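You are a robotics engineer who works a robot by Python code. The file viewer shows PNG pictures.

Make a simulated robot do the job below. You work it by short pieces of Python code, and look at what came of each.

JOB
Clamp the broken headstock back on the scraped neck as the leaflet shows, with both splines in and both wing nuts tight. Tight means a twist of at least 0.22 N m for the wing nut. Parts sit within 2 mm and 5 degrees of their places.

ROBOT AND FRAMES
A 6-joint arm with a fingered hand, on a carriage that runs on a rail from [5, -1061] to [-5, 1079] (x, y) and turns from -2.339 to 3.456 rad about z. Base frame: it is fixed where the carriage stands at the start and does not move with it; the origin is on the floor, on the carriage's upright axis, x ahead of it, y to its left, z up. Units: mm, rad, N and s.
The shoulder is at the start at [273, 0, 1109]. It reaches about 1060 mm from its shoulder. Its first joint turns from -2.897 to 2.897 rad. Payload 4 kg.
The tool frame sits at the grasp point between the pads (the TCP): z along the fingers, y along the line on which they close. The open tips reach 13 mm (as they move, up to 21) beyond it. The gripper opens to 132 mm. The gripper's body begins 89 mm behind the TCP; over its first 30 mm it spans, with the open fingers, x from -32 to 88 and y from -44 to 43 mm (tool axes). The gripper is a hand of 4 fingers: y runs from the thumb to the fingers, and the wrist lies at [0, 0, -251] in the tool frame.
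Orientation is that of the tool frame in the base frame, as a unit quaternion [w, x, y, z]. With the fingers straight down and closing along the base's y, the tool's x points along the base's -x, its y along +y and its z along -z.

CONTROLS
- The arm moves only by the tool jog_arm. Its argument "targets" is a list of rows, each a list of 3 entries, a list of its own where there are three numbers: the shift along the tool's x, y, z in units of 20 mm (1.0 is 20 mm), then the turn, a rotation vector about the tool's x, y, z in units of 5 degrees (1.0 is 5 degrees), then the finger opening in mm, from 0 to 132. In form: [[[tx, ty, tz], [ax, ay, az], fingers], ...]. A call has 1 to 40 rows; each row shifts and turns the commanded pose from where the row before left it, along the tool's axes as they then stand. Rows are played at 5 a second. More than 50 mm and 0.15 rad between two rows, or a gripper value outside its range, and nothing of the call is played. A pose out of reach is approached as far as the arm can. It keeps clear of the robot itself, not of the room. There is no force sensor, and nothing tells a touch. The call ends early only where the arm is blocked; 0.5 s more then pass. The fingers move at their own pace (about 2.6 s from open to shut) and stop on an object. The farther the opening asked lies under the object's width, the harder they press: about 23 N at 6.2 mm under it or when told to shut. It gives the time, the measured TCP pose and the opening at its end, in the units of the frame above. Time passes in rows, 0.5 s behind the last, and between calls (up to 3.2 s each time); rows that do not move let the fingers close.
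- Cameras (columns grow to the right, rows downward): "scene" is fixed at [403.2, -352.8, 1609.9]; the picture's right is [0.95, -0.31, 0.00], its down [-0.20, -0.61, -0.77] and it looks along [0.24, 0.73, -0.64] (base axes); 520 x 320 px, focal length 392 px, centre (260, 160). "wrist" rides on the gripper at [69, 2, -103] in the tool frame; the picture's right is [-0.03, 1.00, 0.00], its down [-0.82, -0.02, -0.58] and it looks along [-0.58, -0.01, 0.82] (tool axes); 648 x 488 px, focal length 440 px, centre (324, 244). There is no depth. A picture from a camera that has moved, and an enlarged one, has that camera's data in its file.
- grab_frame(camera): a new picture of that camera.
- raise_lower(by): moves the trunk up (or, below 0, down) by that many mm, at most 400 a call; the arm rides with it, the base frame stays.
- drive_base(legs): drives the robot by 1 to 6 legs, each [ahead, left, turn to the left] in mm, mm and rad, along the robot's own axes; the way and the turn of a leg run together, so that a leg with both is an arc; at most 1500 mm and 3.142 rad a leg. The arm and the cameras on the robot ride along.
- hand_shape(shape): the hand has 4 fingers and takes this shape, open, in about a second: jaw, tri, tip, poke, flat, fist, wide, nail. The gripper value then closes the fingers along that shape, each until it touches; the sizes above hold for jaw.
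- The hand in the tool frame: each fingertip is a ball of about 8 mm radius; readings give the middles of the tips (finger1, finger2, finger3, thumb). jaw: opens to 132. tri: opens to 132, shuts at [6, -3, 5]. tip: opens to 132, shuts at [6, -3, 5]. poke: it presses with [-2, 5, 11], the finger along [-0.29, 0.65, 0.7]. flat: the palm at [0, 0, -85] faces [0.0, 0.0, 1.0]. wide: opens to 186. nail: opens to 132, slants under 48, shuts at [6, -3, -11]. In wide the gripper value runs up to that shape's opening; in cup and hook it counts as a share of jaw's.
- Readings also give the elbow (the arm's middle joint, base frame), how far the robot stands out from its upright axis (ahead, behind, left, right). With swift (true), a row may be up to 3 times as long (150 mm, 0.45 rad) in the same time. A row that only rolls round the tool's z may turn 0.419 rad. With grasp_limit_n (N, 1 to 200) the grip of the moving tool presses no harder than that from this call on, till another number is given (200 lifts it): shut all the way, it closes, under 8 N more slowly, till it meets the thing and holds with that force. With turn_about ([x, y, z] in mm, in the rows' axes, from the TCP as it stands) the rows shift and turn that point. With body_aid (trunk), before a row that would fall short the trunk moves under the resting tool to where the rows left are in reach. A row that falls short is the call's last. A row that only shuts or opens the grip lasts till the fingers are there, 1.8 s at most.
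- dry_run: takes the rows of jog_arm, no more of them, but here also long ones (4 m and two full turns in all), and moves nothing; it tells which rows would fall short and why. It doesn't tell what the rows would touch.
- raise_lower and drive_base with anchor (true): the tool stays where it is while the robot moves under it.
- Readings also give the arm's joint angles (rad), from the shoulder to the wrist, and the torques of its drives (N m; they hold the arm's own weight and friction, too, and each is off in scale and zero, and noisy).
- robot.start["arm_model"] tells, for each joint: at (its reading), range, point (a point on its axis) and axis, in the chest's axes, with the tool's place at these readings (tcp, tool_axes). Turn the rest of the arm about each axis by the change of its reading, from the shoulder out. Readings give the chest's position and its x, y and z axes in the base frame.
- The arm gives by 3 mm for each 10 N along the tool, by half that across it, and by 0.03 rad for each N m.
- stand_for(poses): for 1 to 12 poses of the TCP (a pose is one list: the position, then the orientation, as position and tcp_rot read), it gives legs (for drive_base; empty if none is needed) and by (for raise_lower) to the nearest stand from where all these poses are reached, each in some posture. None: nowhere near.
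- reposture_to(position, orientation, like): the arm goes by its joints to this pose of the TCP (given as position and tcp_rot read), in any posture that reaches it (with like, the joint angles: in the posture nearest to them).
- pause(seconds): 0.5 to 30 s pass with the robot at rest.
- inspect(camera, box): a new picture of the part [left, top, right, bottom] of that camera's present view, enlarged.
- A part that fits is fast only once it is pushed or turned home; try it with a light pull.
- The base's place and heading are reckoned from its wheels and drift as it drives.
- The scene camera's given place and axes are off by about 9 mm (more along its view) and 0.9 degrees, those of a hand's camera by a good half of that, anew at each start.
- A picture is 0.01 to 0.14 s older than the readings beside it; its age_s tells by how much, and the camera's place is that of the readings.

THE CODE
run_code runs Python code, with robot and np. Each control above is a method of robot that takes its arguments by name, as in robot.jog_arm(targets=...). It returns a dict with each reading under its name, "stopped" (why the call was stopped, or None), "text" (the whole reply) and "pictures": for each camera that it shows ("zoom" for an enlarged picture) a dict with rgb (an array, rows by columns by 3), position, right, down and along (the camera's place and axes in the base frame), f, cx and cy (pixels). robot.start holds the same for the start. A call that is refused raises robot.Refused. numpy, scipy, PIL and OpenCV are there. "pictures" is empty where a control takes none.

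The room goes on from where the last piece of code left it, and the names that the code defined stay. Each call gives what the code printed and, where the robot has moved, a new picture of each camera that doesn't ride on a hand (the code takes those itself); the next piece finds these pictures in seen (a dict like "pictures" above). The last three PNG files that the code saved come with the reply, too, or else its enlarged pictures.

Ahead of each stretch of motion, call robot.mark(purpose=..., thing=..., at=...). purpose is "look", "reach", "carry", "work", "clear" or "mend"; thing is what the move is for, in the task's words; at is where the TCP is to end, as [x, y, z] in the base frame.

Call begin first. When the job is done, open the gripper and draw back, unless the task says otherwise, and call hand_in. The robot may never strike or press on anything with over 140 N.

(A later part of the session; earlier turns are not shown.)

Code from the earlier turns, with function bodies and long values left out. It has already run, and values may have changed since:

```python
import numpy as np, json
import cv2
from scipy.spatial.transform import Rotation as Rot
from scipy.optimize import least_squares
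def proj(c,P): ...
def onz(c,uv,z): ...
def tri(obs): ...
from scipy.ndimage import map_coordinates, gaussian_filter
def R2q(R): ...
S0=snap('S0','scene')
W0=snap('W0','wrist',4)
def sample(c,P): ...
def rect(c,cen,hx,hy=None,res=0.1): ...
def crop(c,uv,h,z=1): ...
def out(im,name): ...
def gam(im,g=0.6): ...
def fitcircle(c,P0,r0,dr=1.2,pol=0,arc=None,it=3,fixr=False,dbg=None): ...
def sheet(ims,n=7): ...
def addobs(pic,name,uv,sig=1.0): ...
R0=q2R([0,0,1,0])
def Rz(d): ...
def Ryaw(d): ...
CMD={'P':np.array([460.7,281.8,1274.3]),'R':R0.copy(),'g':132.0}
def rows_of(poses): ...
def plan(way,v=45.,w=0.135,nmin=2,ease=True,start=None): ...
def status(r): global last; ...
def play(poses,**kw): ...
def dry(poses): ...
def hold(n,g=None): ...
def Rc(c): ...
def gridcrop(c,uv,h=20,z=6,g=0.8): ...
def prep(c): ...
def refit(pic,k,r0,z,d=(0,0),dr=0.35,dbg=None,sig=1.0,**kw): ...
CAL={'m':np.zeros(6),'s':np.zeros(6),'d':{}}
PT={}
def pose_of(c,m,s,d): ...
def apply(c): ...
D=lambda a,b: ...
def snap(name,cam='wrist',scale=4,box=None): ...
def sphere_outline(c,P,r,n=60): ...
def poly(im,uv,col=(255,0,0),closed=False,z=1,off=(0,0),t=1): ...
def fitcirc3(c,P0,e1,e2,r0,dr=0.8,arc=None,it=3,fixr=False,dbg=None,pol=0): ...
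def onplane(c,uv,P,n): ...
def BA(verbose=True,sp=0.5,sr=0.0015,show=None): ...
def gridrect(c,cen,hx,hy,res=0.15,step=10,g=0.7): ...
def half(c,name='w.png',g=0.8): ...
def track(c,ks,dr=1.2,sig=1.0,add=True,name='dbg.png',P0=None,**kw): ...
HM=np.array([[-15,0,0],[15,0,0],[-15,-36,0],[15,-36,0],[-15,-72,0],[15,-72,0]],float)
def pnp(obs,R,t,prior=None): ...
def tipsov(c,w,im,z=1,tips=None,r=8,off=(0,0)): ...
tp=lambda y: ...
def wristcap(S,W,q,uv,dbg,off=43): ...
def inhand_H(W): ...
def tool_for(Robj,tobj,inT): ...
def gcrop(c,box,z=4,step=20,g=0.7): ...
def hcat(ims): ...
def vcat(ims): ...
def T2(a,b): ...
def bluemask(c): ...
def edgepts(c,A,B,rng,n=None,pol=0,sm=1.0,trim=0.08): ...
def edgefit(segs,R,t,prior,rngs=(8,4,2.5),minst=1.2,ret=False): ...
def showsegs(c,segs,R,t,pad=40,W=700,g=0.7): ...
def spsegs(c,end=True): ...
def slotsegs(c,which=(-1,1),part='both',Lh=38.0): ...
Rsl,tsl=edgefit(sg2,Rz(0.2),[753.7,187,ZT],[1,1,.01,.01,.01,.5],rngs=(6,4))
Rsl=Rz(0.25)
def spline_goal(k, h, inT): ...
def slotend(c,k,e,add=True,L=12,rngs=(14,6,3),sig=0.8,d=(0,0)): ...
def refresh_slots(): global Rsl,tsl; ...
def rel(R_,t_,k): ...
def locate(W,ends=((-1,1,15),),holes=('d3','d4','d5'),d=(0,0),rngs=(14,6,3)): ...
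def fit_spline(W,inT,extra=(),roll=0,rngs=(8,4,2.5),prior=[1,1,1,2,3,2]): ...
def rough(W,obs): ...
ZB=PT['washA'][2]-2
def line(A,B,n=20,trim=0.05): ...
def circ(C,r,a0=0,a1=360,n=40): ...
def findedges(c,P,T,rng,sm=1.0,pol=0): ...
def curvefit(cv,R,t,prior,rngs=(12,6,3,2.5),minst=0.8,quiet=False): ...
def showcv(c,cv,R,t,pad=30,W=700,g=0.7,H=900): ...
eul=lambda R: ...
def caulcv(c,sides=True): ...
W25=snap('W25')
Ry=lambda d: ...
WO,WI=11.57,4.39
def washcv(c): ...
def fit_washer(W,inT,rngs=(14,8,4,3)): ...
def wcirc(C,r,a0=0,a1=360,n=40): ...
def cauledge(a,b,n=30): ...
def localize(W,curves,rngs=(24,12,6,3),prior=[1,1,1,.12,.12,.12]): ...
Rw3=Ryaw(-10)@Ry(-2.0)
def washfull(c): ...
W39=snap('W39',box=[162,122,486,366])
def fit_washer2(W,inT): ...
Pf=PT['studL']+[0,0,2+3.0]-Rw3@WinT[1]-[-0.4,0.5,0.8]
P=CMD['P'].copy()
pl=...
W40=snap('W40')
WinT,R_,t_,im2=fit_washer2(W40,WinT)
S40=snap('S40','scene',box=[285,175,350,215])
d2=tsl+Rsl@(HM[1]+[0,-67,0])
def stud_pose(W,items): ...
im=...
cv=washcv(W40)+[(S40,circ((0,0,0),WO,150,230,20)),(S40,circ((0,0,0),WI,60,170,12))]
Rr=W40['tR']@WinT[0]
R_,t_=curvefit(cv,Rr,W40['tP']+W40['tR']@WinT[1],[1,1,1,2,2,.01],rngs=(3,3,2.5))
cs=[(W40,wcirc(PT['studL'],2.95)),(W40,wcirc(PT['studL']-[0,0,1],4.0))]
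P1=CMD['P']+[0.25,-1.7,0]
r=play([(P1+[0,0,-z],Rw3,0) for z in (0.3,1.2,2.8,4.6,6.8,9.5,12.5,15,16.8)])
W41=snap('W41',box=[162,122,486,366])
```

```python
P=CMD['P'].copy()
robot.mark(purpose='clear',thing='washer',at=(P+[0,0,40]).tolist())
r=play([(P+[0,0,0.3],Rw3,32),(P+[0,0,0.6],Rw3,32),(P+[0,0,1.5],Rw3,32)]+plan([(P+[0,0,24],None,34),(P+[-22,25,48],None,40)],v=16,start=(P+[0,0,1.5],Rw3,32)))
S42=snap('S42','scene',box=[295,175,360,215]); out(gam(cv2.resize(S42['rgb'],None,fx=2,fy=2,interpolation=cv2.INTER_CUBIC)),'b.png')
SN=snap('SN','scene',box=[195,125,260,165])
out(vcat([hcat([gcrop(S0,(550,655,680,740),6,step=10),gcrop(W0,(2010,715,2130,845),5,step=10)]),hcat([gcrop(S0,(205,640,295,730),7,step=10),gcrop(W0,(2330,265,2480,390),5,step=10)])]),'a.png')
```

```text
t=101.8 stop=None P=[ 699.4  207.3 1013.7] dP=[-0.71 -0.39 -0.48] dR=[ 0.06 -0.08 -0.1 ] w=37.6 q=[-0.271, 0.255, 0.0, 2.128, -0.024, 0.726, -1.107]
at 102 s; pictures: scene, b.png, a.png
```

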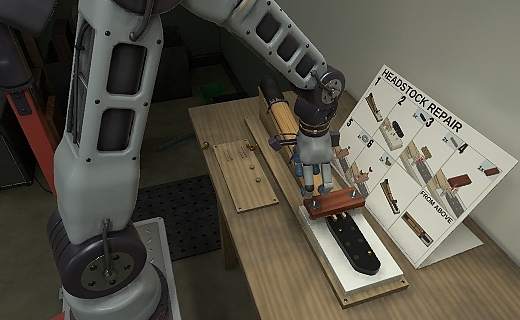

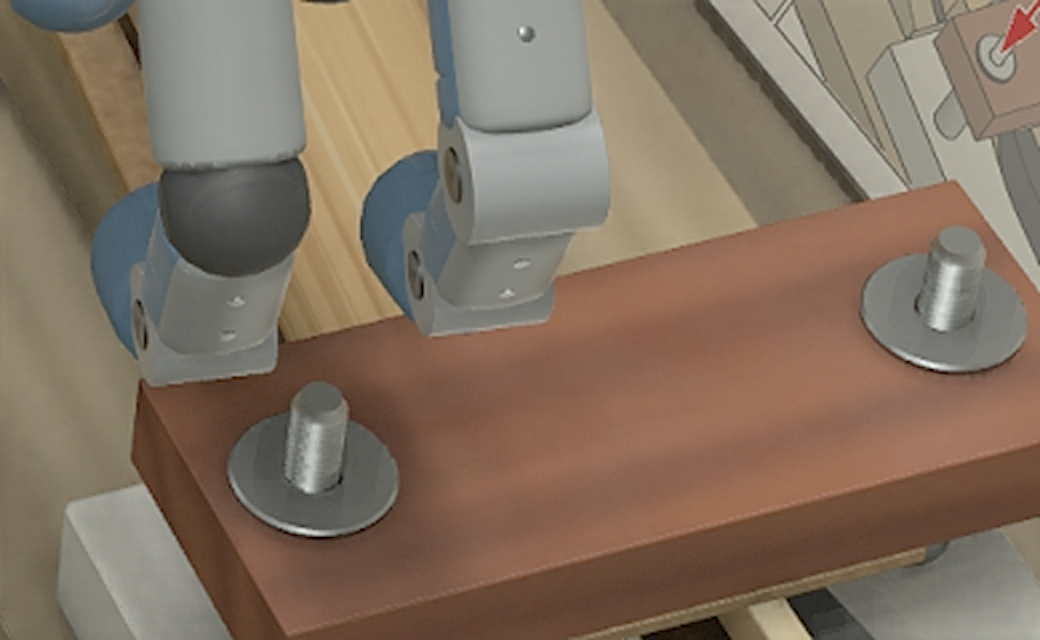

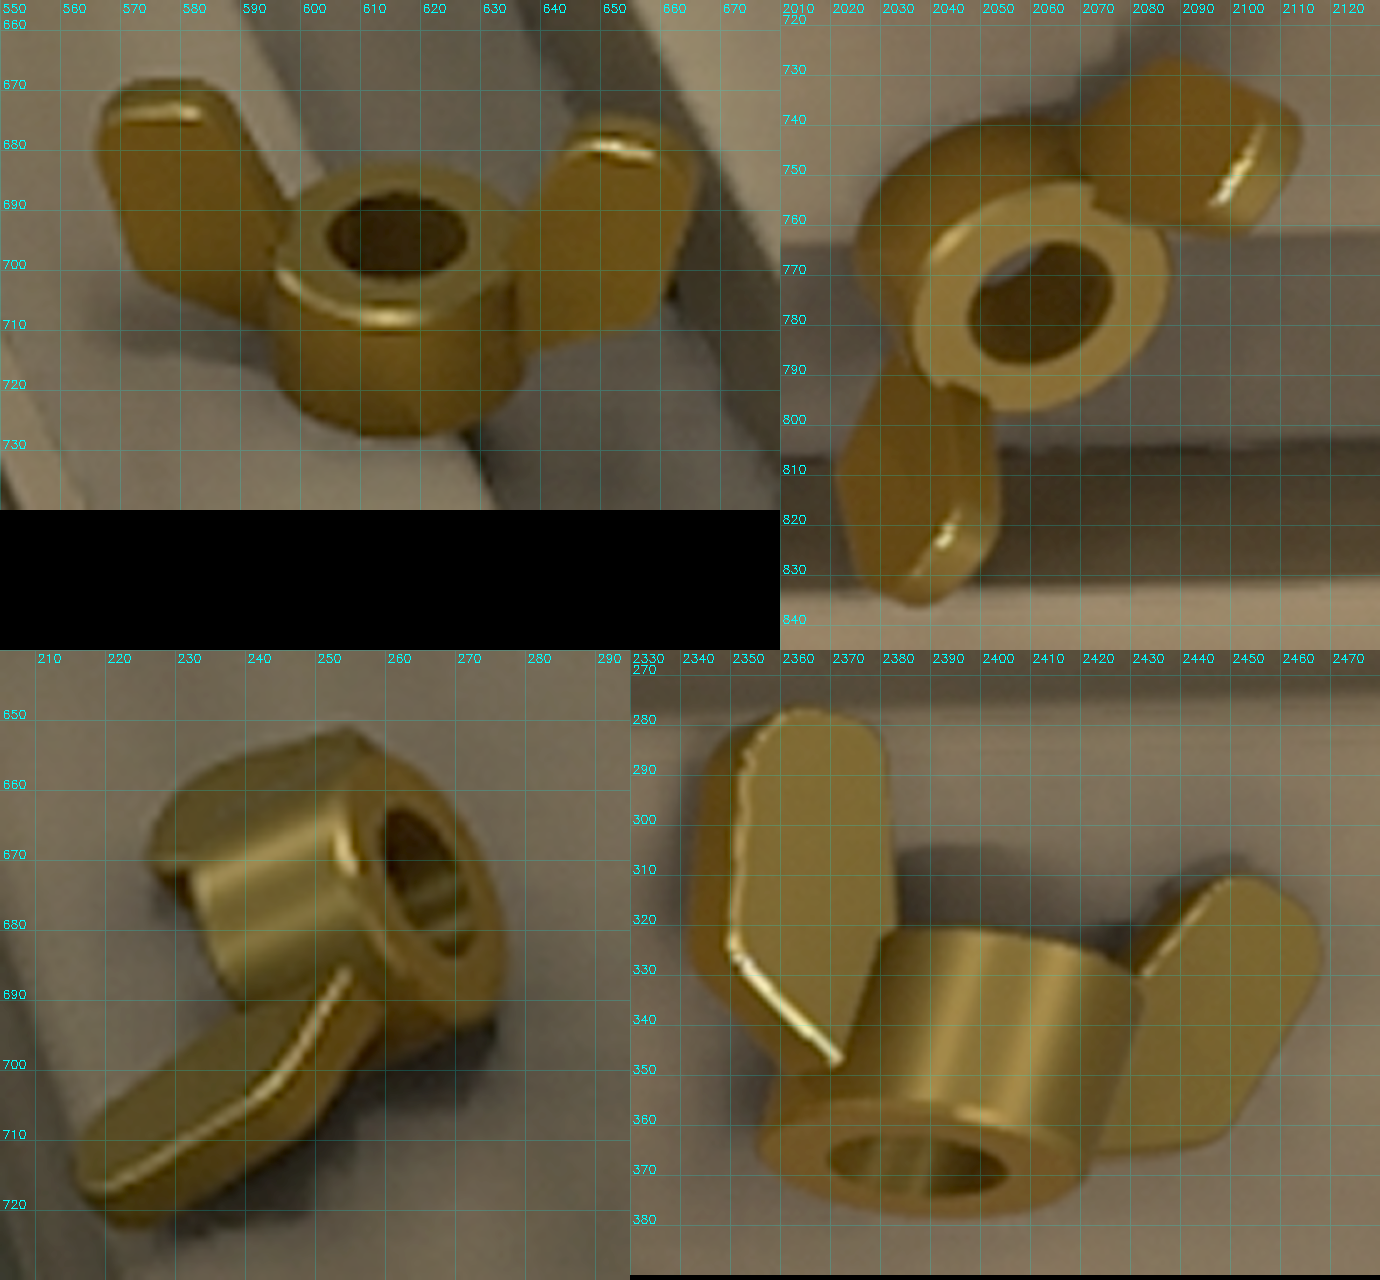

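```python
from scipy.ndimage import distance_transform_edt
NP=dict(R=8.2,H=10.0,T=1.9,W=np.array([[7,2],[16.5,6],[19.4,16.5],[18.3,19.2],[15.8,20.2],[13,19.5],[7.3,10]],float))
def nutparts(NP):
    th=np.linspace(0,2*np.pi,36,endpoint=False); c=np.stack([np.cos(th),np.sin(th),0*th],1)
    hub=np.vstack([c*(NP['R']-.3),c*NP['R']+[0,0,.3],c*NP['R']+[0,0,NP['H']-.3],c*(NP['R']-.3)+[0,0,NP['H']]])
    W=NP['W']; cen=W.mean(0); Wi=W+(cen-W)/np.linalg.norm(cen-W,axis=1)[:,None]*0.4
    w=np.vstack([np.c_[Q[:,0],np.full(len(Q),y),Q[:,1]] for Q,y in ((Wi,-NP['T']),(W,-NP['T']+.4),(W,NP['T']-.4),(Wi,NP['T']))])
    return [hub,w,w*[-1,1,1]]
def hulls(c,parts,R,t):
    o=[]
    for p in parts:
        uv=proj(c,p@R.T+t); i=cv2.convexHull(uv.astype(np.float32),returnPoints=False)[:,0]; o.append(uv[i])
    return o
def sd_poly(H,E):
    A=H;B=np.roll(H,-1,0);D_=B-A;L2=(D_**2).sum(1)+1e-9
    s=np.clip(((E[:,None]-A)*D_).sum(2)/L2,0,1); d=np.linalg.norm(E[:,None]-A-s[...,None]*D_,axis=2).min(1)
    cr=D_[:,0]*(E[:,None,1]-A[:,1])-D_[:,1]*(E[:,None,0]-A[:,0]); ins=(cr>=0).all(1)|(cr<=0).all(1)
    return np.where(ins,-d,d)
def brass(c,cen,h,thr=0.55):
    u,v=np.round(cen).astype(int); Hh,Ww=c['rgb'].shape[:2]; l,t=max(u-h,0),max(v-h,0); a=gaussian_filter(c['rgb'][t:v+h,l:u+h].astype(float),(.6,.6,0))
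    s=(a[...,1]-a[...,2])/(a[...,1]+8)
    m=(s>thr).astype(np.uint8); m=cv2.morphologyEx(m,cv2.MORPH_CLOSE,np.ones((3,3),np.uint8))
    return m,s,(l,t)
def nutedge(c,cen,h,thr,minarea=150,step=2):
    m,s,(l,t)=brass(c,cen,h,thr); cs,_=cv2.findContours(m,cv2.RETR_EXTERNAL,cv2.CHAIN_APPROX_NONE)
    E=np.vstack([k[::step,0,:] for k in cs if cv2.contourArea(k)>minarea])+[l,t]
    if c['cam']=='wrist': E=E[bluemask(c)[E[:,1],E[:,0]]==0]
    return E+0.5
def shownut(c,R,t,E=None,W=600,extra=None,g=.7,pad=20):
    Hs=hulls(c,nutparts(NP),R,t); U=np.vstack(Hs); Hh,Ww=c['rgb'].shape[:2]; l,tp_=np.maximum(U.min(0)-pad,0).astype(int); r_,b=np.minimum(U.max(0)+pad,[Ww,Hh]).astype(int)
    z=min(W/(r_-l),W/(b-tp_)); im=gam(cv2.resize(c['rgb'][tp_:b,l:r_],None,fx=z,fy=z,interpolation=cv2.INTER_CUBIC),g).copy(); ov=im.copy()
    for H in Hs: poly(ov,H,closed=True,z=z,off=(l,tp_),col=(0,255,0))
    for zz in (0,NP['H']): poly(ov,proj(c,circ((0,0,zz),NP.get('r',4.4))[0]@R.T+t),closed=True,z=z,off=(l,tp_),col=(0,255,255) if zz else (255,0,255))
    for Q in (extra or []): poly(ov,proj(c,Q),z=z,off=(l,tp_),col=(255,255,255))
    if E is not None:
        for e in E: cv2.circle(ov,tuple(np.round((e-[l,tp_])*z).astype(int).tolist()),1,(255,0,0),-1)
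    return cv2.addWeighted(im,.4,ov,.6,0)
tB,_=tri([(S0,(616,694.3)),(W0,(2062.3,775.7))]); print(tB)
print(fitcircle(W0,tB,4.4,dr=.6),fitcircle(S0,tB,4.4,dr=.6))
wl,_=tri([(S0,(576,671)),(W0,(2105,752))]); wr,_=tri([(S0,(653,677)),(W0,(2044,827))]); print(wl,wr)
aB=np.degrees(np.arctan2(*(wr-wl)[[1,0]])); RB=Rz(aB); tB0=tB-[0,0,NP['H']]
bA,_=tri([(S0,(266,673)),(W0,(2387.5,368))]); w1,_=tri([(S0,(219,716)),(W0,(2363,280))]); w2,_=tri([(S0,(228,668)),(W0,(2455,313))]); print(bA,w1,w2)
ex=(w2-w1)/np.linalg.norm(w2-w1); ez=(w1+w2)/2-bA; ez-=ex*(ez@ex); print(np.linalg.norm(ez)); ez/=np.linalg.norm(ez); RA=np.stack([ex,np.cross(ez,ex),ez],1); tA=bA.copy()
EB=[(S0,nutedge(S0,(616,698),60,.5)),(W0,nutedge(W0,(2066,780),70,.5))]; EA=[(S0,nutedge(S0,(246,686),50,.42)),(W0,nutedge(W0,(2405,328),80,.42))]
out(vcat([hcat([shownut(c,RB,tB0,E) for c,E in EB]),hcat([shownut(c,RA,tA,E) for c,E in EA])]),'a.png')
```

```text
[654.99 512.15 902.2 ]
(array([654.96, 512.08, 902.2 ]), np.float64(4.2969009132074225), np.float64(0.018759887672227027)) (array([655.1 , 512.06, 902.2 ]), np.float64(4.337251818000894), np.float64(0.0335551464464762))
[641.75 518.23 911.76] [667.33 506.09 911.72]
[536.85 574.82 893.87] [516.29 565.89 885.03] [525.32 593.18 885.43]
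18.812366866149286
at 102 s; pictures: a.png
```

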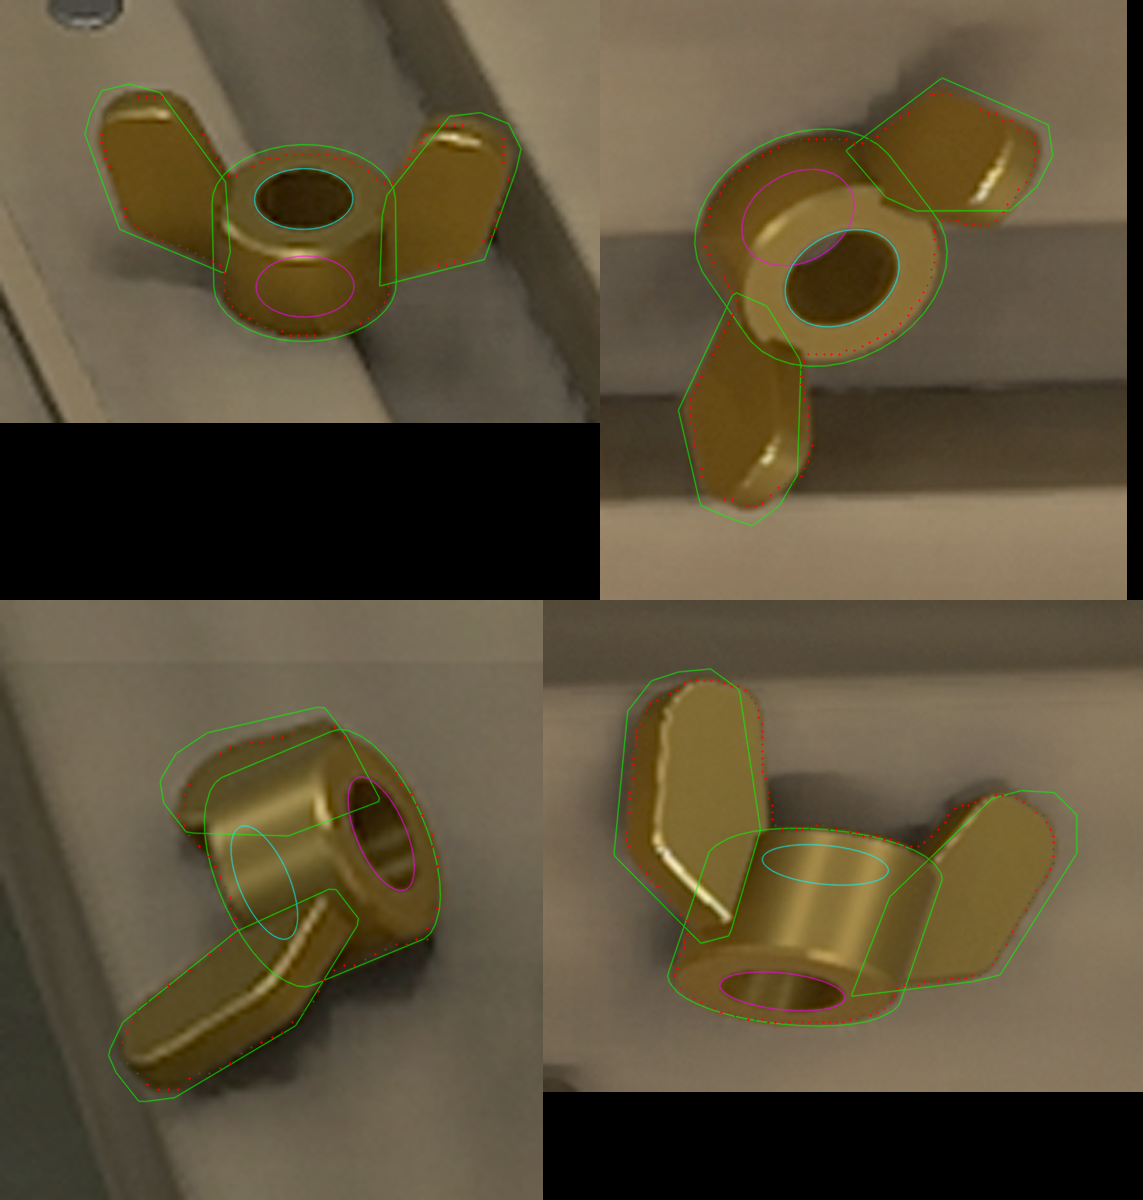

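```python
def silres(EE,parts,R,t):
    o=[]
    for c,E in EE:
        Hs=hulls(c,parts,R,t); o.append(np.min([sd_poly(H,E) for H in Hs],0)+0.5)
    return np.concatenate(o)
W00=NP['W'].copy()
def unpack(x):
    n=dict(R=x[0],H=x[1],T=x[2],W=x[3:17].reshape(-1,2),r=4.33)
    Rb=Rz(aB+x[17]); tb=tB0+x[18:21]; Ra=RA@Rot.from_rotvec(x[21:24],degrees=True).as_matrix(); ta=tA+x[24:27]
    return n,Rb,tb,Ra,ta
def f(x):
    n,Rb,tb,Ra,ta=unpack(x); p=nutparts(n)
    return np.r_[silres(EB,p,Rb,tb),silres(EA,p,Ra,ta),(x[3:17]-W00.ravel())/1.5,(tb+[0,0,n['H']]-tB)/0.05,(ta-bA)/0.15]
x=least_squares(f,np.r_[7.8,10,1.9,W00.ravel(),np.zeros(10)],loss='soft_l1',f_scale=1,diff_step=None).x
NP,RB,tB0,RA,tA=unpack(x); print(NP,eul(RB),tB0); print(RA,tA)
out(vcat([hcat([shownut(c,RB,tB0,E) for c,E in EB]),hcat([shownut(c,RA,tA,E) for c,E in EA])]),'a.png')
print('lowest',[ (p@RA.T+tA)[:,2].min() for p in nutparts(NP)],'xmin',[ (p@RA.T+tA)[:,0].min() for p in nutparts(NP)])
print('edge',onz(W0,(2400,272),ZB),onz(W0,(1400,305),ZB),onz(W25,(1296,2*117),ZB))
```

```text
{'R': np.float64(7.5008592221796295), 'H': np.float64(10.262921289687421), 'T': np.float64(1.8373960221492773), 'W': array([[ 6.51,  2.32],
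       [15.87,  6.37],
       [18.41, 15.75],
       [17.71, 17.82],
       [15.88, 19.44],
       [11.3 , 19.51],
       [ 6.13, 10.06]]), 'r': 4.33} [  0.     0.   -25.31] [655.08 512.15 891.92]
[[ 0.34  0.46 -0.82]
 [ 0.94 -0.16  0.3 ]
 [ 0.01 -0.87 -0.48]] [536.97 574.87 893.31]
lowest [np.float64(881.9256715074259), np.float64(882.5640191655243), np.float64(882.2888724157552)] xmin [np.float64(524.4352703070191), np.float64(524.1692199041381), np.float64(514.9316289926194)]
edge [515.14 576.95 881.71] [517.36 310.44 881.71] [517.05 239.96 881.71]
at 102 s; pictures: a.png
```

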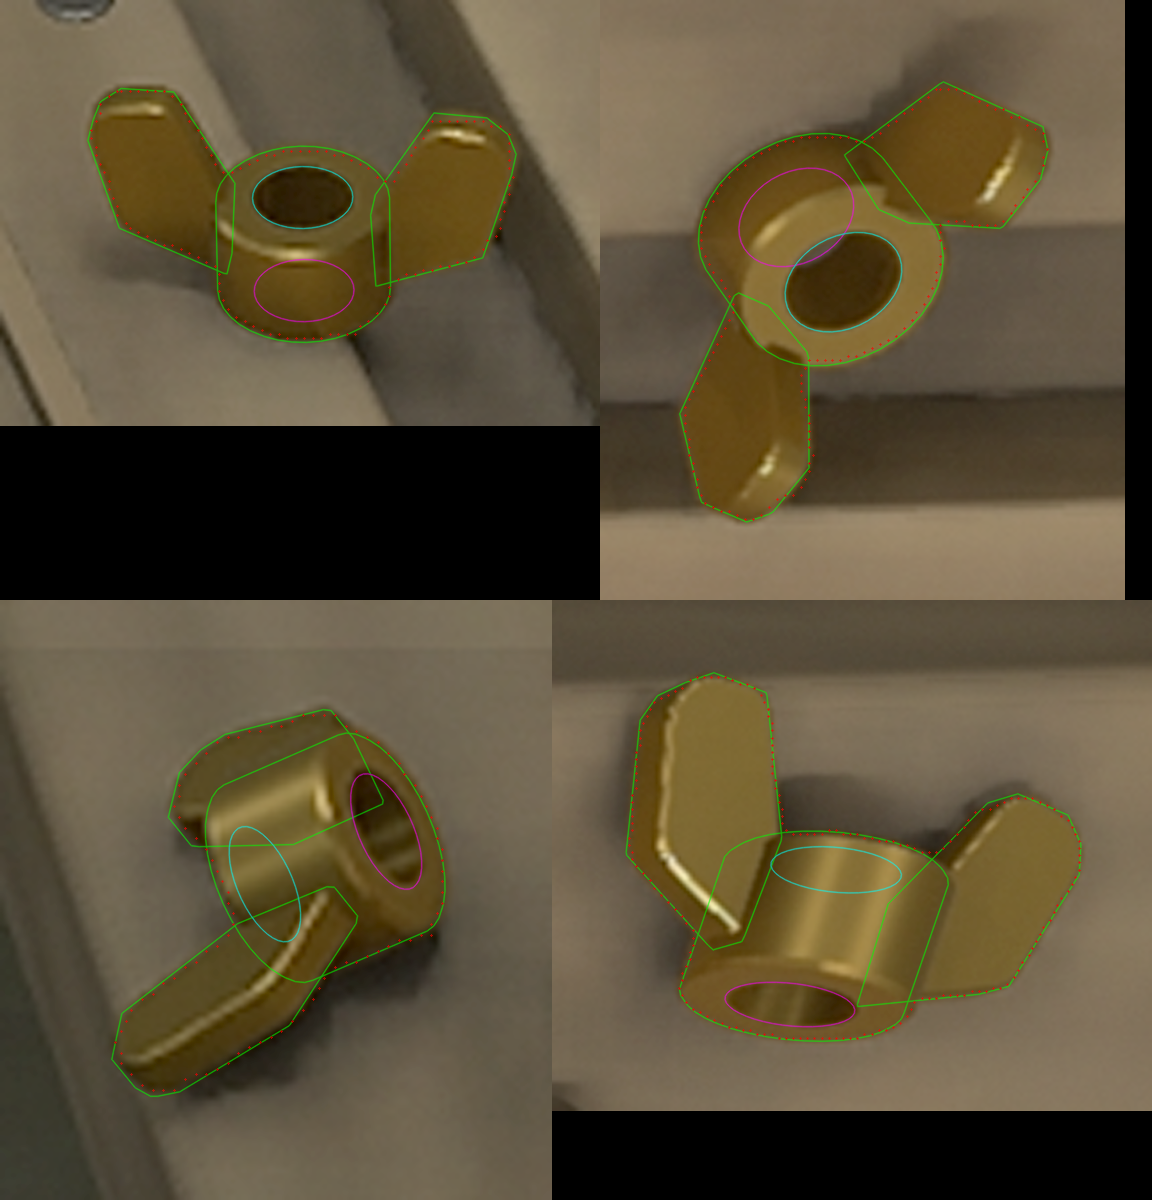

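```python
RgB=Ryaw(eul(RB)[2]); NG=np.array([0,0,18.5])
GB=tB0+[0,0,18.5]
robot.mark(purpose='reach',thing='wing nut',at=GB.tolist())
r=robot.hand_shape(shape='jaw'); CMD['g']=132; status(r)
pl=plan([([662,340,1012],Ryaw(-18),24),(GB+[-2,-22,65],RgB,24),(GB+[0,0,26],None,24)],v=[30,30,16]); pl=[(p,R,24) for p,R,g in pl]; dry(pl)
r=play(pl,grasp_limit_n=200); print(r['fingertips'])
W43=snap('W43'); half(W43); print(W43['TP']-CMD['P'])
```

```text
t=102.7 stop=None P=[ 699.4  207.3 1013.8] dP=[-0.71 -0.39 -0.38] dR=[ 0.06 -0.08 -0.1 ] w=127.9 q=[-0.269, 0.255, 0.0, 2.128, -0.023, 0.726, -1.108]
15 every row is in reach
fingertips at the last pose, as now bent (base frame): [[669.0, 585.0, 930.0], [702.0, 570.0, 930.0], [639.0, 438.0, 929.0], [607.0, 455.0, 929.0]]
t=106.1 stop=None P=[653.2 512.9 933.7] dP=[-1.88  0.75 -2.72] dR=[-0.03 -0.11  0.02] w=24.7 q=[-0.833, 0.62, 0.0, 1.763, -0.003, 0.757, -0.297]
[[18.0, 20.5, 4.5], [-19.1, 20.2, 5.4], [-17.9, -19.8, 5.3], [17.7, -20.5, 4.5]]
[-1.07  0.27 -0.46]
at 106 s; pictures: scene, w.png
```

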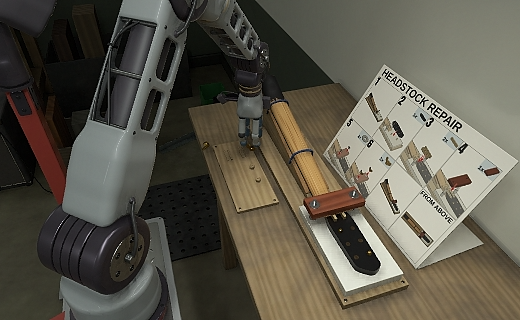

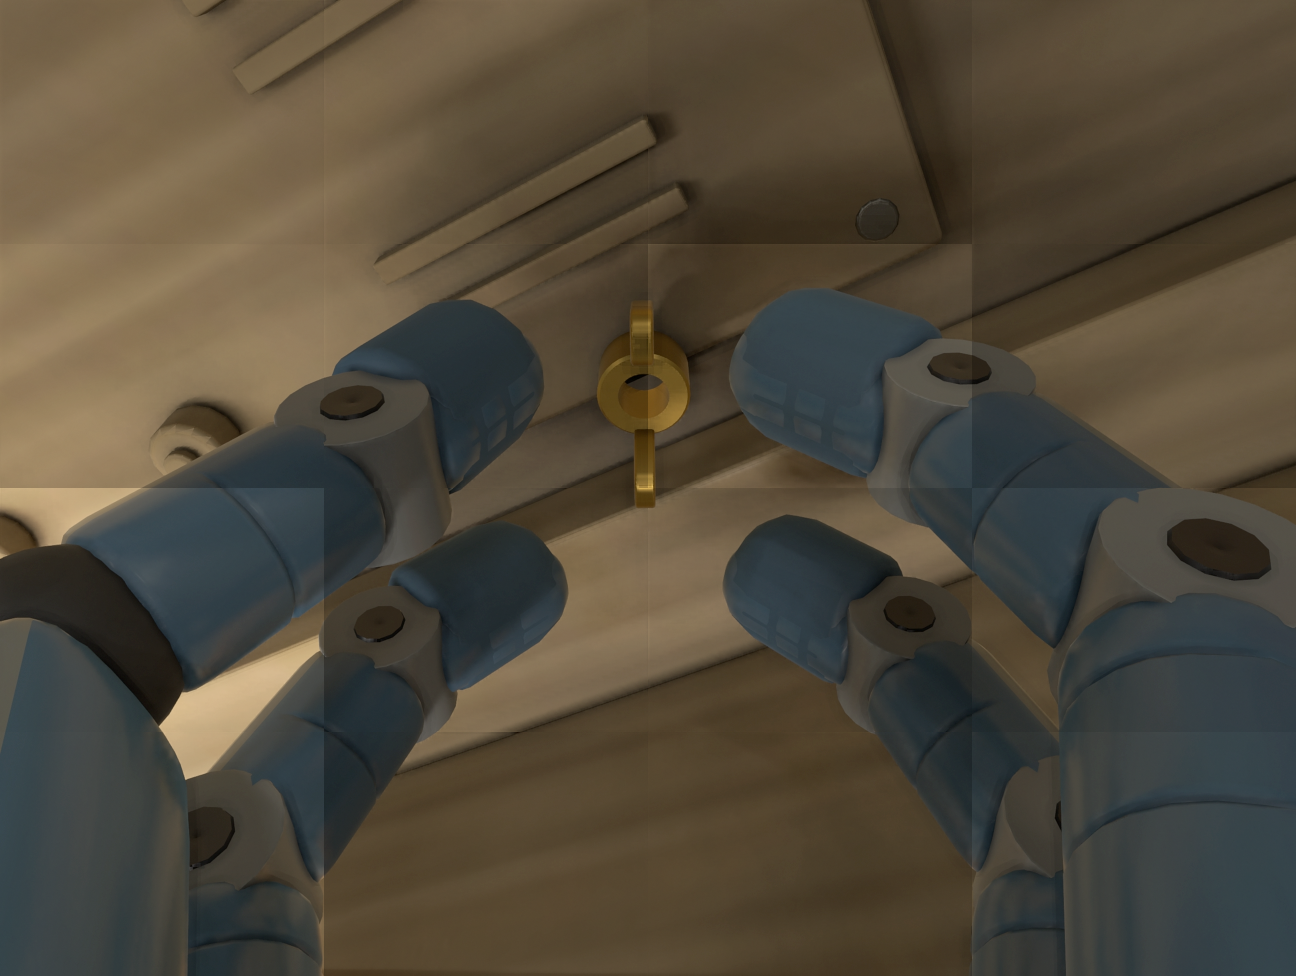

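```python
def fit_nut(cams,R,t,prior=[1.5,1.5,1.5,3,3,3],thr=.5,hole=True,its=2,maxd=12):
    pr=np.r_[prior[:3],np.radians(prior[3:])]; R_,t_=R.copy(),np.array(t,float); parts=nutparts(NP); x=np.zeros(6)
    pose=lambda x:(R_@Rot.from_rotvec(x[3:]).as_matrix(),t_+R_@x[:3])
    EE0=[]
    for c in cams:
        U=np.vstack(hulls(c,parts,R,t)); h=int(np.abs(U-U.mean(0)).max()+30)
        EE0.append((c,nutedge(c,U.mean(0),h,thr if np.isscalar(thr) else thr[len(EE0)],minarea=60,step=3 if c['cam']=='wrist' else 1)))
    for it in range(its+1):
        R,t=pose(x); EE=[]
        for c,E in EE0:
            d=silres([(c,E)],parts,R,t); EE.append((c,E[np.abs(d)<(maxd*2,maxd*.6,3.5,3)[min(it,3)]]))
        M=[]
        if hole and it>0:
            for c in cams:
                zz=NP['H'] if (c['position']-t)@R[:,2]>0 else 0
                P,T=circ((0,0,zz),NP['r']); ok,E,nn,st=findedges(c,P@R.T+t,T@R.T,4 if c['cam']=='wrist' else 2); ok&=st>1; M.append((c,P[ok],E[ok],nn[ok]))
        def f(x):
            R,t=pose(x); e=np.concatenate([silres(EE,parts,R,t)*.6]+[((E-proj(c,P@R.T+t))*nn).sum(1) for c,P,E,nn in M])/(3 if it==0 else 1)
            return np.r_[np.sign(e)*np.sqrt(np.log1p(e*e)),x/pr]
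        x=least_squares(f,x,x_scale=pr,max_nfev=25).x
    R,t=pose(x); print('nut fit',[len(E) for c,E in EE],'med',np.round(np.median(np.abs(silres(EE,parts,R,t))),2),'shift',x[:3],np.degrees(x[3:]))
    return R,t,[shownut(c,R,t,E) for c,E in EE]
R_,t_,ims=fit_nut([W43],RB,tB0,prior=[1.5,1.5,1,.5,.5,2]); print(eul(R_),t_,W43['tR'].T@(t_-W43['tP']),eul(W43['tR']@R0.T))
print(fitcircle(W43,PT['scr4'],3.5,dr=1.5),PT['scr4'])
out(hcat(ims),'a.png')
```

```text
nut fit [269] med 1.65 shift [-0.87 -0.29  1.54] [-0.22  0.56 -0.6 ]
[ -0.22   0.56 -25.91] [654.17 512.26 893.45] [-0.12  0.01 42.5 ] [ -0.11  -0.13 -25.08]
(array([647.9 , 557.64, 892.12]), np.float64(3.4633126681702104), np.float64(0.060788851672419986)) [647.88 558.22 892.12]
at 106 s; pictures: a.png
```

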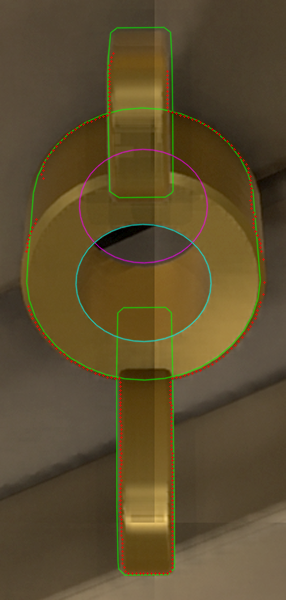

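```python
Ph,r_,_=fitcircle(W43,tB,4.35,dr=1.0); print(Ph,r_); print(fitcircle(W43,Ph-[0,0,.6],7.9,dr=.4,arc=(-115,65)))
NP.update(R=7.85,T=1.8,r=4.38)
R_,t_,ims=fit_nut([W43],RB,Ph-[0,0,NP['H']],prior=[1.5,1.5,.3,.3,.3,2]); e=W43['tR'].T@(t_-W43['tP']); print(eul(R_),t_,e)
dyaw=eul(R_)[2]-eul(W43['tR']@R0.T)[2]; print(dyaw)
T=CMD['P']+W43['tR']@(e-[0,-0.2,18.3]); print(T)
r=play(plan([(T,Rz(dyaw*0.6)@CMD['R'],13)],v=9))
W44=snap('W44',box=[162,122,486,366])
R_,t_,im2=fit_nut([W44],R_,t_,prior=[1.5,1.5,1.5,.5,.5,2]); print(eul(R_),t_,W44['tR'].T@(t_-W44['tP']))
out(hcat(ims+im2),'a.png'); out(gam(W44['rgb']),'w.png')
```

```text
[655.02 511.87 902.2 ] 4.356087865295715
(array([655.05, 511.63, 901.6 ]), np.float64(7.75361440523075), np.float64(0.014015309453003777))
nut fit [286] med 0.89 shift [ 0.45 -0.03 -0.67] [-0.11 -0.26 -0.26]
[ -0.11  -0.26 -25.58] [655.41 511.65 891.27] [-1.5  -0.02 44.7 ]
-0.4968450345623623
[656.55 511.61 910.02]
t=107.6 stop=None P=[656.1 510.9 910.3] dP=[-0.45 -0.71  0.28] dR=[-0.03 -0.11 -0.04] w=11.6 q=[-0.827, 0.658, 0.0, 1.772, -0.005, 0.709, -0.29]
nut fit [297] med 1.12 shift [ 0.39 -1.02 -0.06] [-0.17  0.33 -0.08]
[ -0.28   0.07 -25.66] [655.33 510.56 891.21] [ 0.7  -0.49 20.33]
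at 108 s; pictures: scene, a.png, w.png
```

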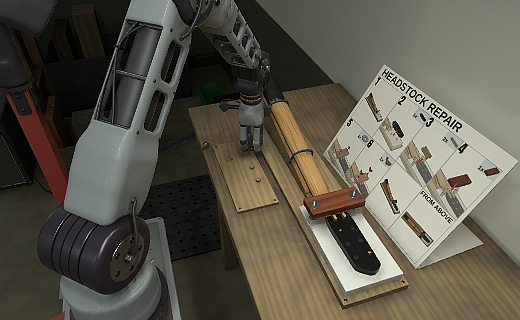

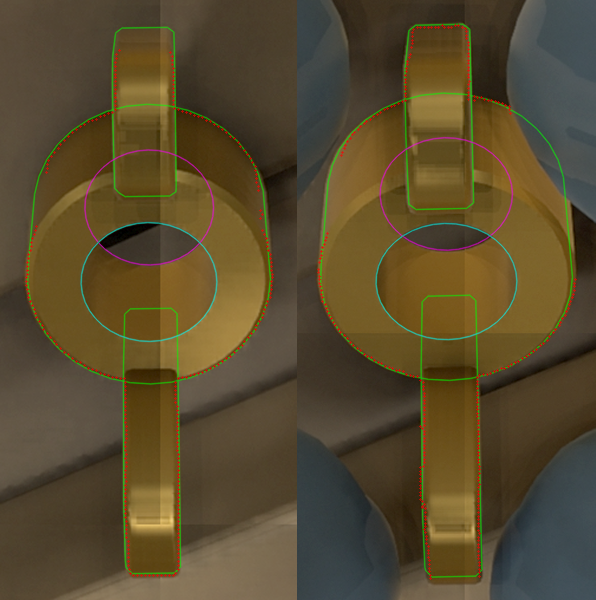

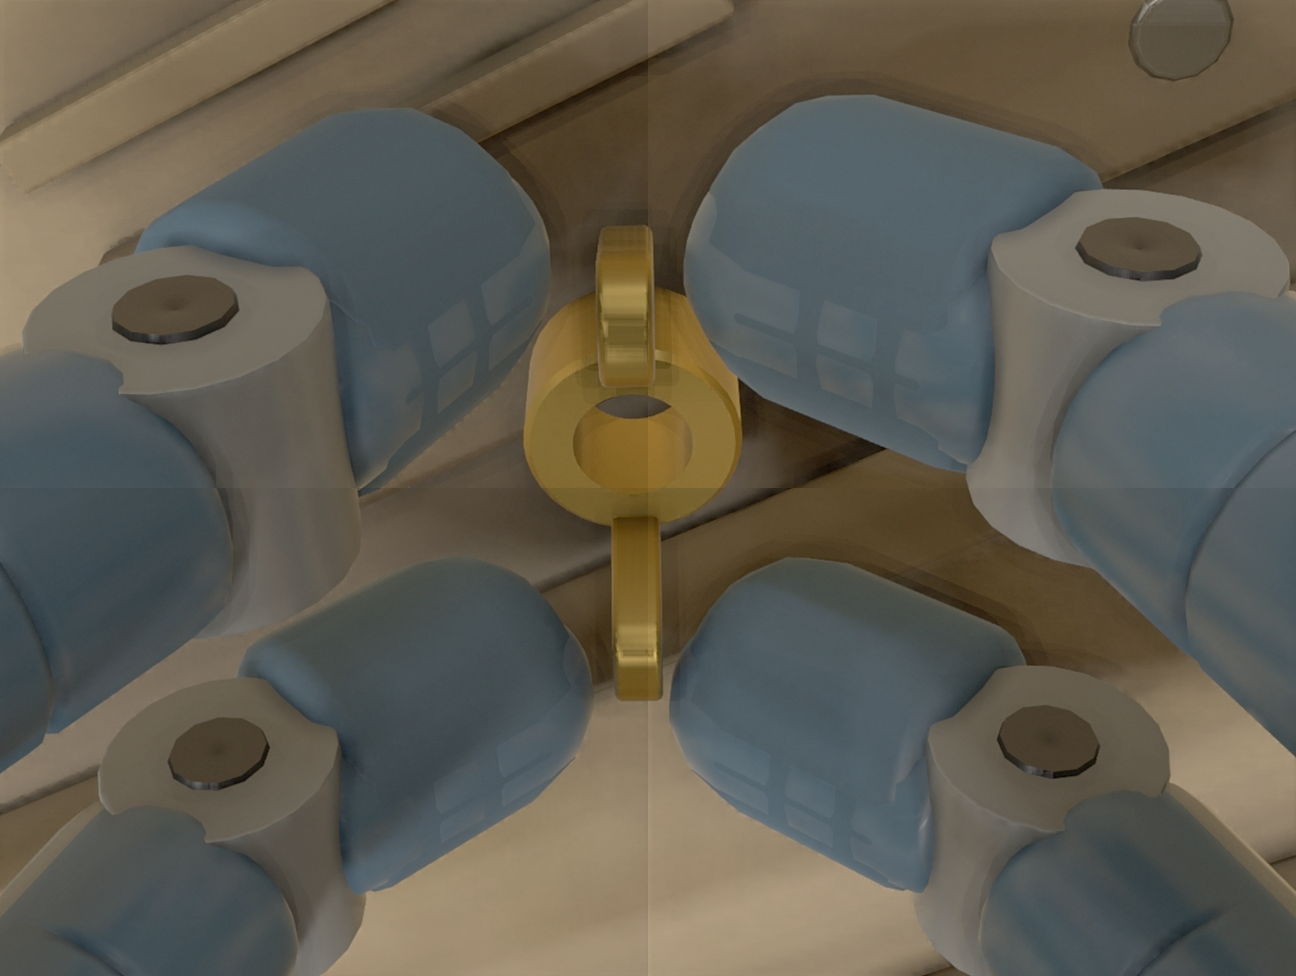

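```python
T=CMD['P']+W44['tR']@np.array([0.5,0,1.3])
r=play([(T,CMD['R'],13),(T,CMD['R'],0),(T,CMD['R'],0)],grasp_limit_n=12); print(r['fingertips'])
W45=snap('W45',box=[162,122,486,366])
R_,t_,im2=fit_nut([W45],R_,W45['tP']+W45['tR']@np.array([0.2,-0.5,18.8]),prior=[1.5,1.5,1.5,3,3,2]); NinT=(W45['tR'].T@R_,W45['tR'].T@(t_-W45['tP'])); print(eul(R_),t_,NinT[1])
out(hcat(im2+[gam(W45['rgb'])[100:900,200:1100]]),'a.png')
```

```text
t=109.1 stop=None P=[656.6 512.4 909.9] dP=[0.5  0.57 1.18] dR=[ 0.01 -0.47 -0.16] w=1.1 q=[-0.831, 0.66, 0.0, 1.772, -0.009, 0.705, -0.286]
[[18.0, 8.4, 4.6], [-18.4, 6.9, 2.9], [-17.7, -7.8, 5.0], [19.0, -6.8, 4.7]]
nut fit [170] med 0.84 shift [-2.47  0.84  0.65] [ 1.17  1.97 -0.97]
[  0.88   2.05 -26.62] [654.57 513.91 894.36] [ 2.66  0.35 18.14]
at 109 s; pictures: scene, a.png
```

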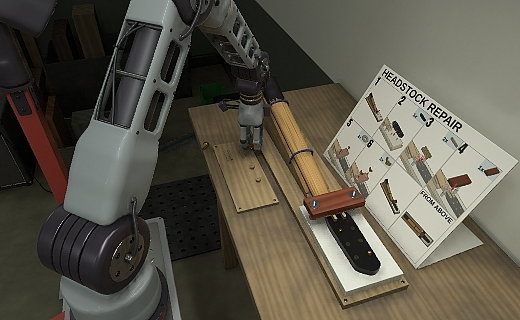

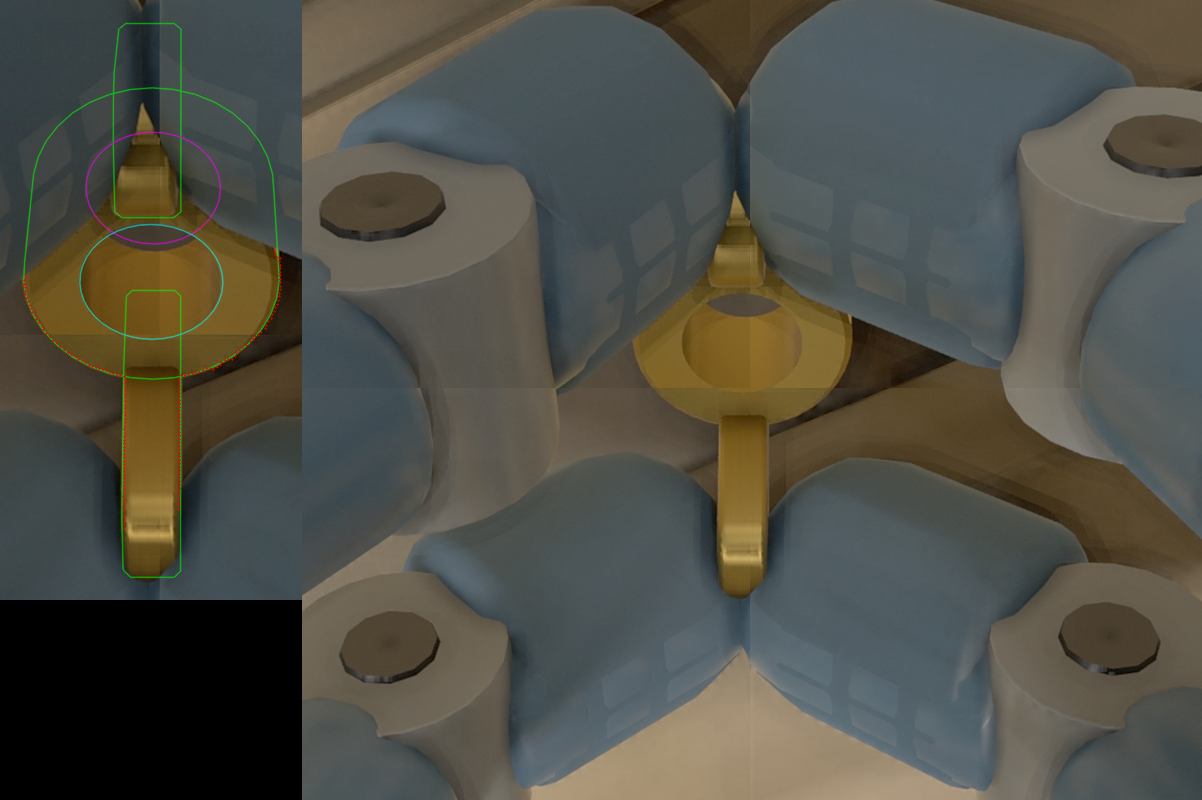

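```python
robot.mark(purpose='carry',thing='wing nut',at=[804,187.7,1000])
r=play(plan([(CMD['P']+[0,0,14],None,0)],v=6)); print(r['fingertips'])
W46=snap('W46',scale=6,box=[270,163,378,325.4])
S46=snap('S46','scene',box=[220,125,285,165])
out(hcat([gam(W46['rgb']),gam(cv2.resize(S46['rgb'][60:300,100:420],None,fx=3,fy=3,interpolation=cv2.INTER_CUBIC))]),'a.png')
```

```text
t=110.2 stop=None P=[656.1 512.2 920.9] dP=[-0.    0.37 -1.82] dR=[-0.03 -0.11 -0.04] w=0.8 q=[-0.829, 0.641, 0.0, 1.768, -0.003, 0.733, -0.291]
[[18.0, 8.4, 4.6], [-17.8, 7.1, 4.1], [-17.7, -7.8, 5.0], [19.0, -6.8, 4.7]]
at 110 s; pictures: scene, a.png
```

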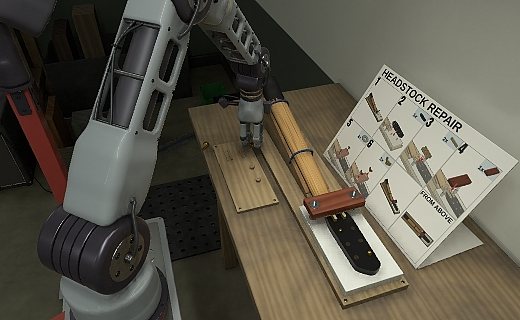

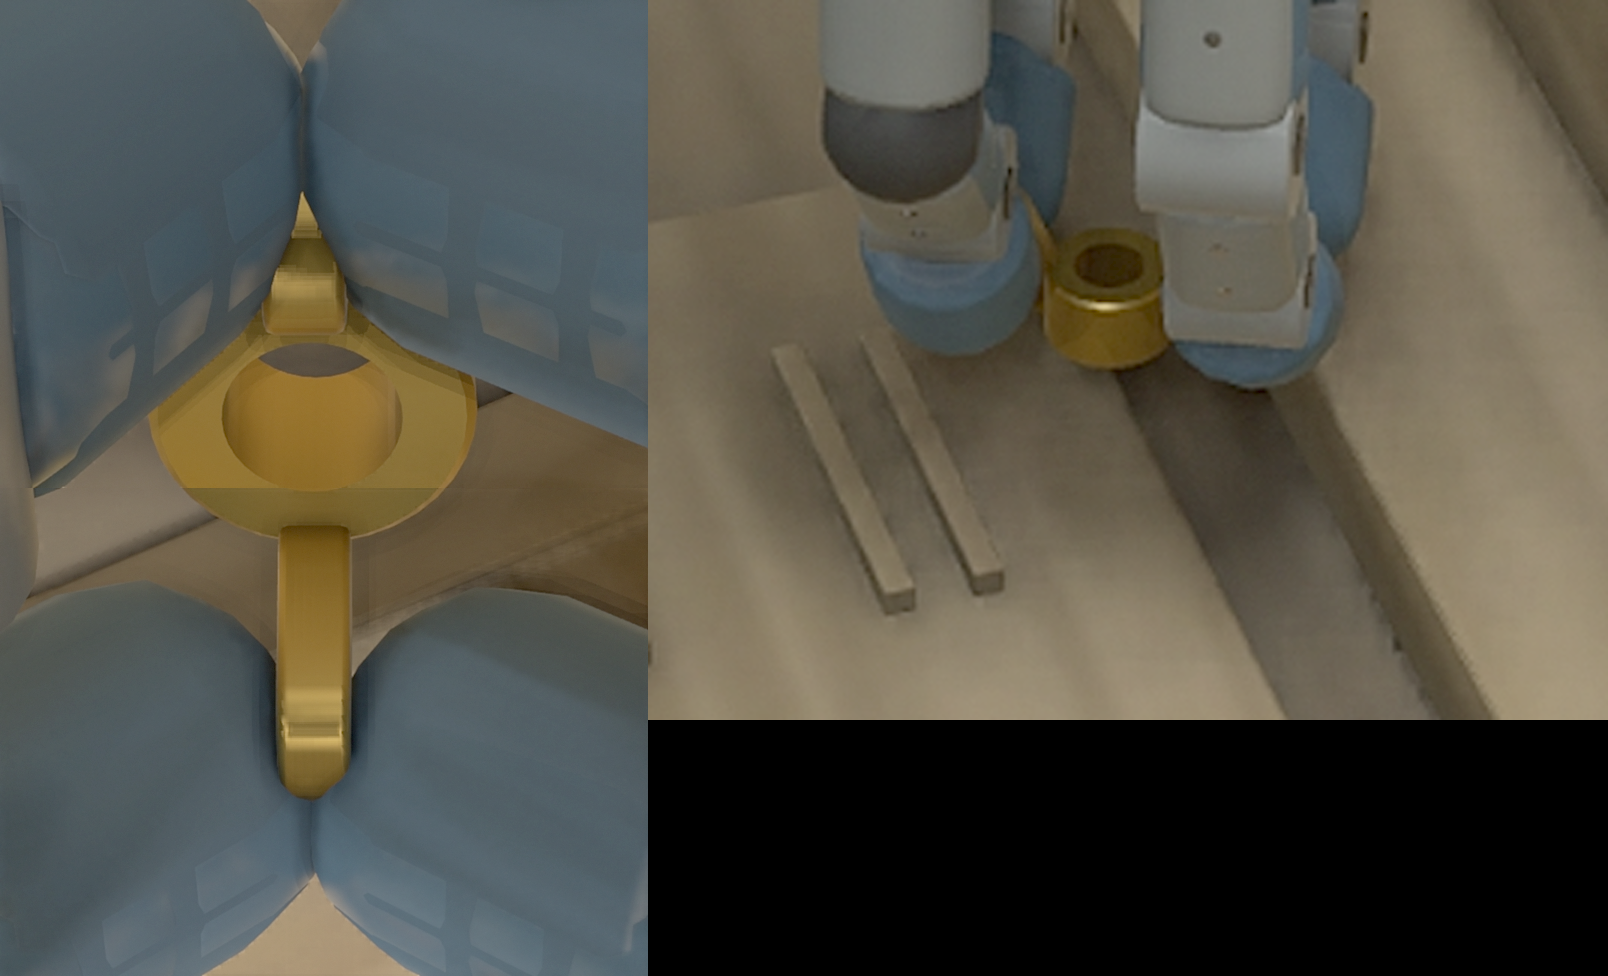

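```python
def nutcv(c,s=1,zb=0.0,arc=28):
    a=0 if s>0 else 180; H=NP['H']
    return [(c,circ((0,0,H),NP['r'],n=60)),(c,circ((0,0,zb),NP['r'],a-arc,a+arc,20)),(c,circ((0,0,H-.45),7.78,a+25,a+85,15)),(c,circ((0,0,H-.45),7.78,a-85,a-25,15)),
            (c,line((s*7.6,-1.8,12),(s*11,-1.8,18),12)),(c,line((s*7.6,1.8,12),(s*11,1.8,18),12))]
for W in (W43,W44):
    Ph,r_,_=fitcircle(W,tB+(W is W44)*np.array([.3,-1.2,0]),4.38,dr=1.0)
    cv=nutcv(W); Rq,tq=curvefit(cv,RB,Ph-[0,0,NP['H']],[1,1,1,3,3,3],rngs=(6,4,3),minst=.5); print(r_,eul(Rq),tq,W['tR'].T@(tq-W['tP']))
im0=showcv(W44,cv,Rq,tq,W=500)
def fit_nut_hand(W,inT,extra=(),s=1,rngs=(14,8,5,3),prior=[1.5,1.5,1.5,4,4,3]):
    cv=nutcv(W,s)+list(extra); R_,t_=curvefit(cv,W['tR']@inT[0],W['tP']+W['tR']@inT[1],prior,rngs=rngs,minst=.5)
    T=(W['tR'].T@R_,W['tR'].T@(t_-W['tP'])); print('axis',R_[:,2],'yaw',round(eul(R_)[2],1),'at',t_,'in tool',T[1],T[0][:,2],T[0][:,0])
    return T,R_,t_,showcv(W,cv,R_,t_,W=500)
NinT,R_,t_,im=fit_nut_hand(W46,NinT)
out(hcat([im0,im,shownut(S46,R_,t_)]),'a.png')
```

```text
curves [(60, 0.0, 0.2), (20, 0.1, 0.2), (15, -0.8, 0.8), (15, 1.5, 1.5), (12, 0.8, 0.9), (12, -0.1, 0.3)] shift [ 0.75 -0.11 -1.17] [-0.41 -0.52 -0.3 ]
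4.355701326410221 [ -0.41  -0.52 -25.61] [655.65 511.45 890.77] [-1.8  -0.1  45.19]
curves [(57, -0.2, 0.3), (20, -0.0, 0.4), (15, -1.0, 1.0), (15, 1.0, 1.0), (12, 0.6, 0.6), (12, -0.7, 0.7)] shift [-0.04 -0.13  0.22] [-0.62 -0.53 -0.17]
4.386665121087173 [ -0.62  -0.53 -25.48] [654.81 510.75 892.16] [ 1.24 -0.54 19.38]
curves [(56, -0.8, 0.8), (20, 0.0, 0.0), (15, 0.7, 0.7), (15, 0.6, 0.6), (9, 0.4, 0.4), (9, -1.1, 1.1)] shift [ 0.34 -0.01  0.  ] [ 0.21 -2.07  0.56]
axis [-0.   -0.01  1.  ] yaw -26.0 at [653.6  513.3  905.23] in tool [ 2.32  0.33 18.15] [-0.01 -0.01 -1.  ] [-1.   -0.01  0.01]
at 110 s; pictures: a.png
```

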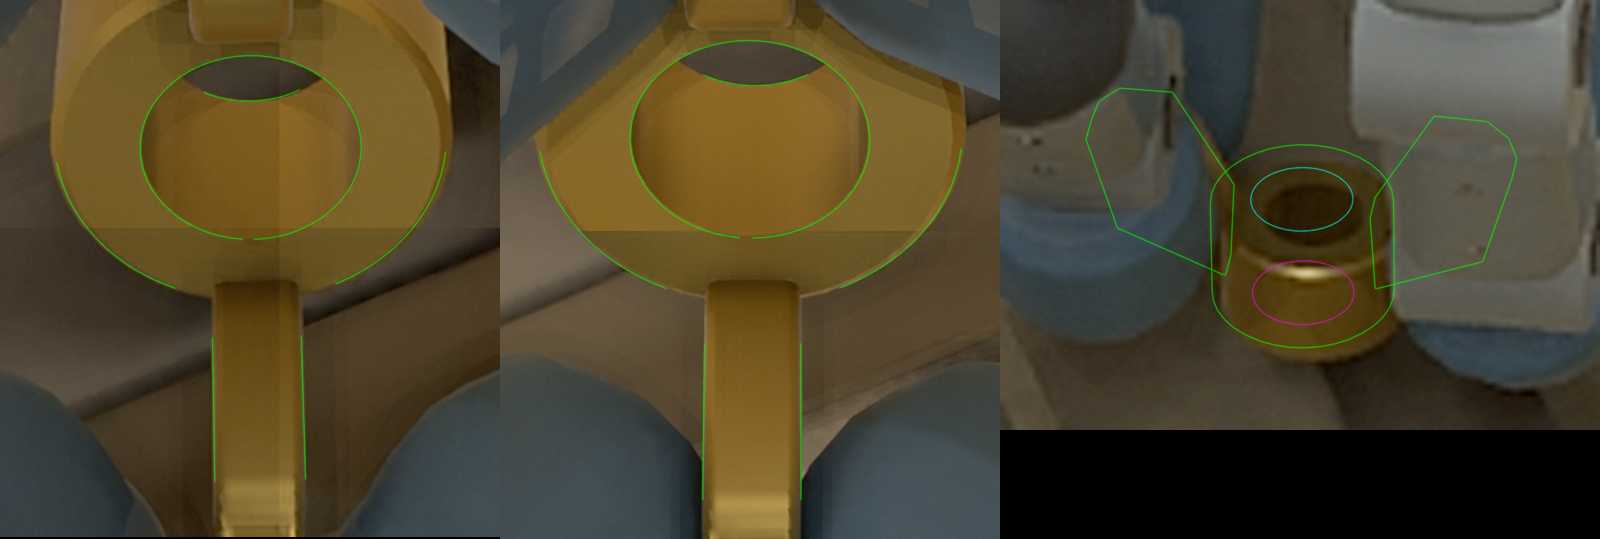

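```python
Rn=Ryaw(-28)
Pf=PT['studR']+[0,0,3.5]-Rn@np.array([1.9,0.3,18.9])-[-0.8,0.6,0.9]; print(Pf)
P=CMD['P'].copy()
pl=plan([(P+[-2,-6,35],None,None),([660,390,1012],Rn,None),([725,235,1032],None,None),(Pf+[-8,3,19],None,None),(Pf,None,None)],v=[18,36,36,28,9])
r=play(pl); print(r['fingertips'])
W47=snap('W47'); half(W47); print(W47['TP']-CMD['P'])
S47=snap('S47','scene',box=[325,170,390,210]); out(gam(cv2.resize(S47['rgb'],None,fx=2.5,fy=2.5,interpolation=cv2.INTER_CUBIC)),'a.png')
```

```text
[ 806.39  186.15 1004.33]
t=114.4 stop=None P=[ 804.8  186.3 1003.1] dP=[-1.59  0.15 -1.23] dR=[-0.36 -0.03 -0.13] w=1.7 q=[-0.173, 0.473, 0.0, 1.803, -0.005, 0.864, -0.902]
[[18.1, 7.9, 3.4], [-17.8, 7.1, 4.1], [-17.7, -7.8, 5.0], [19.0, -6.8, 4.7]]
[-0.39  0.6   0.89]
at 114 s; pictures: scene, w.png, a.png
```

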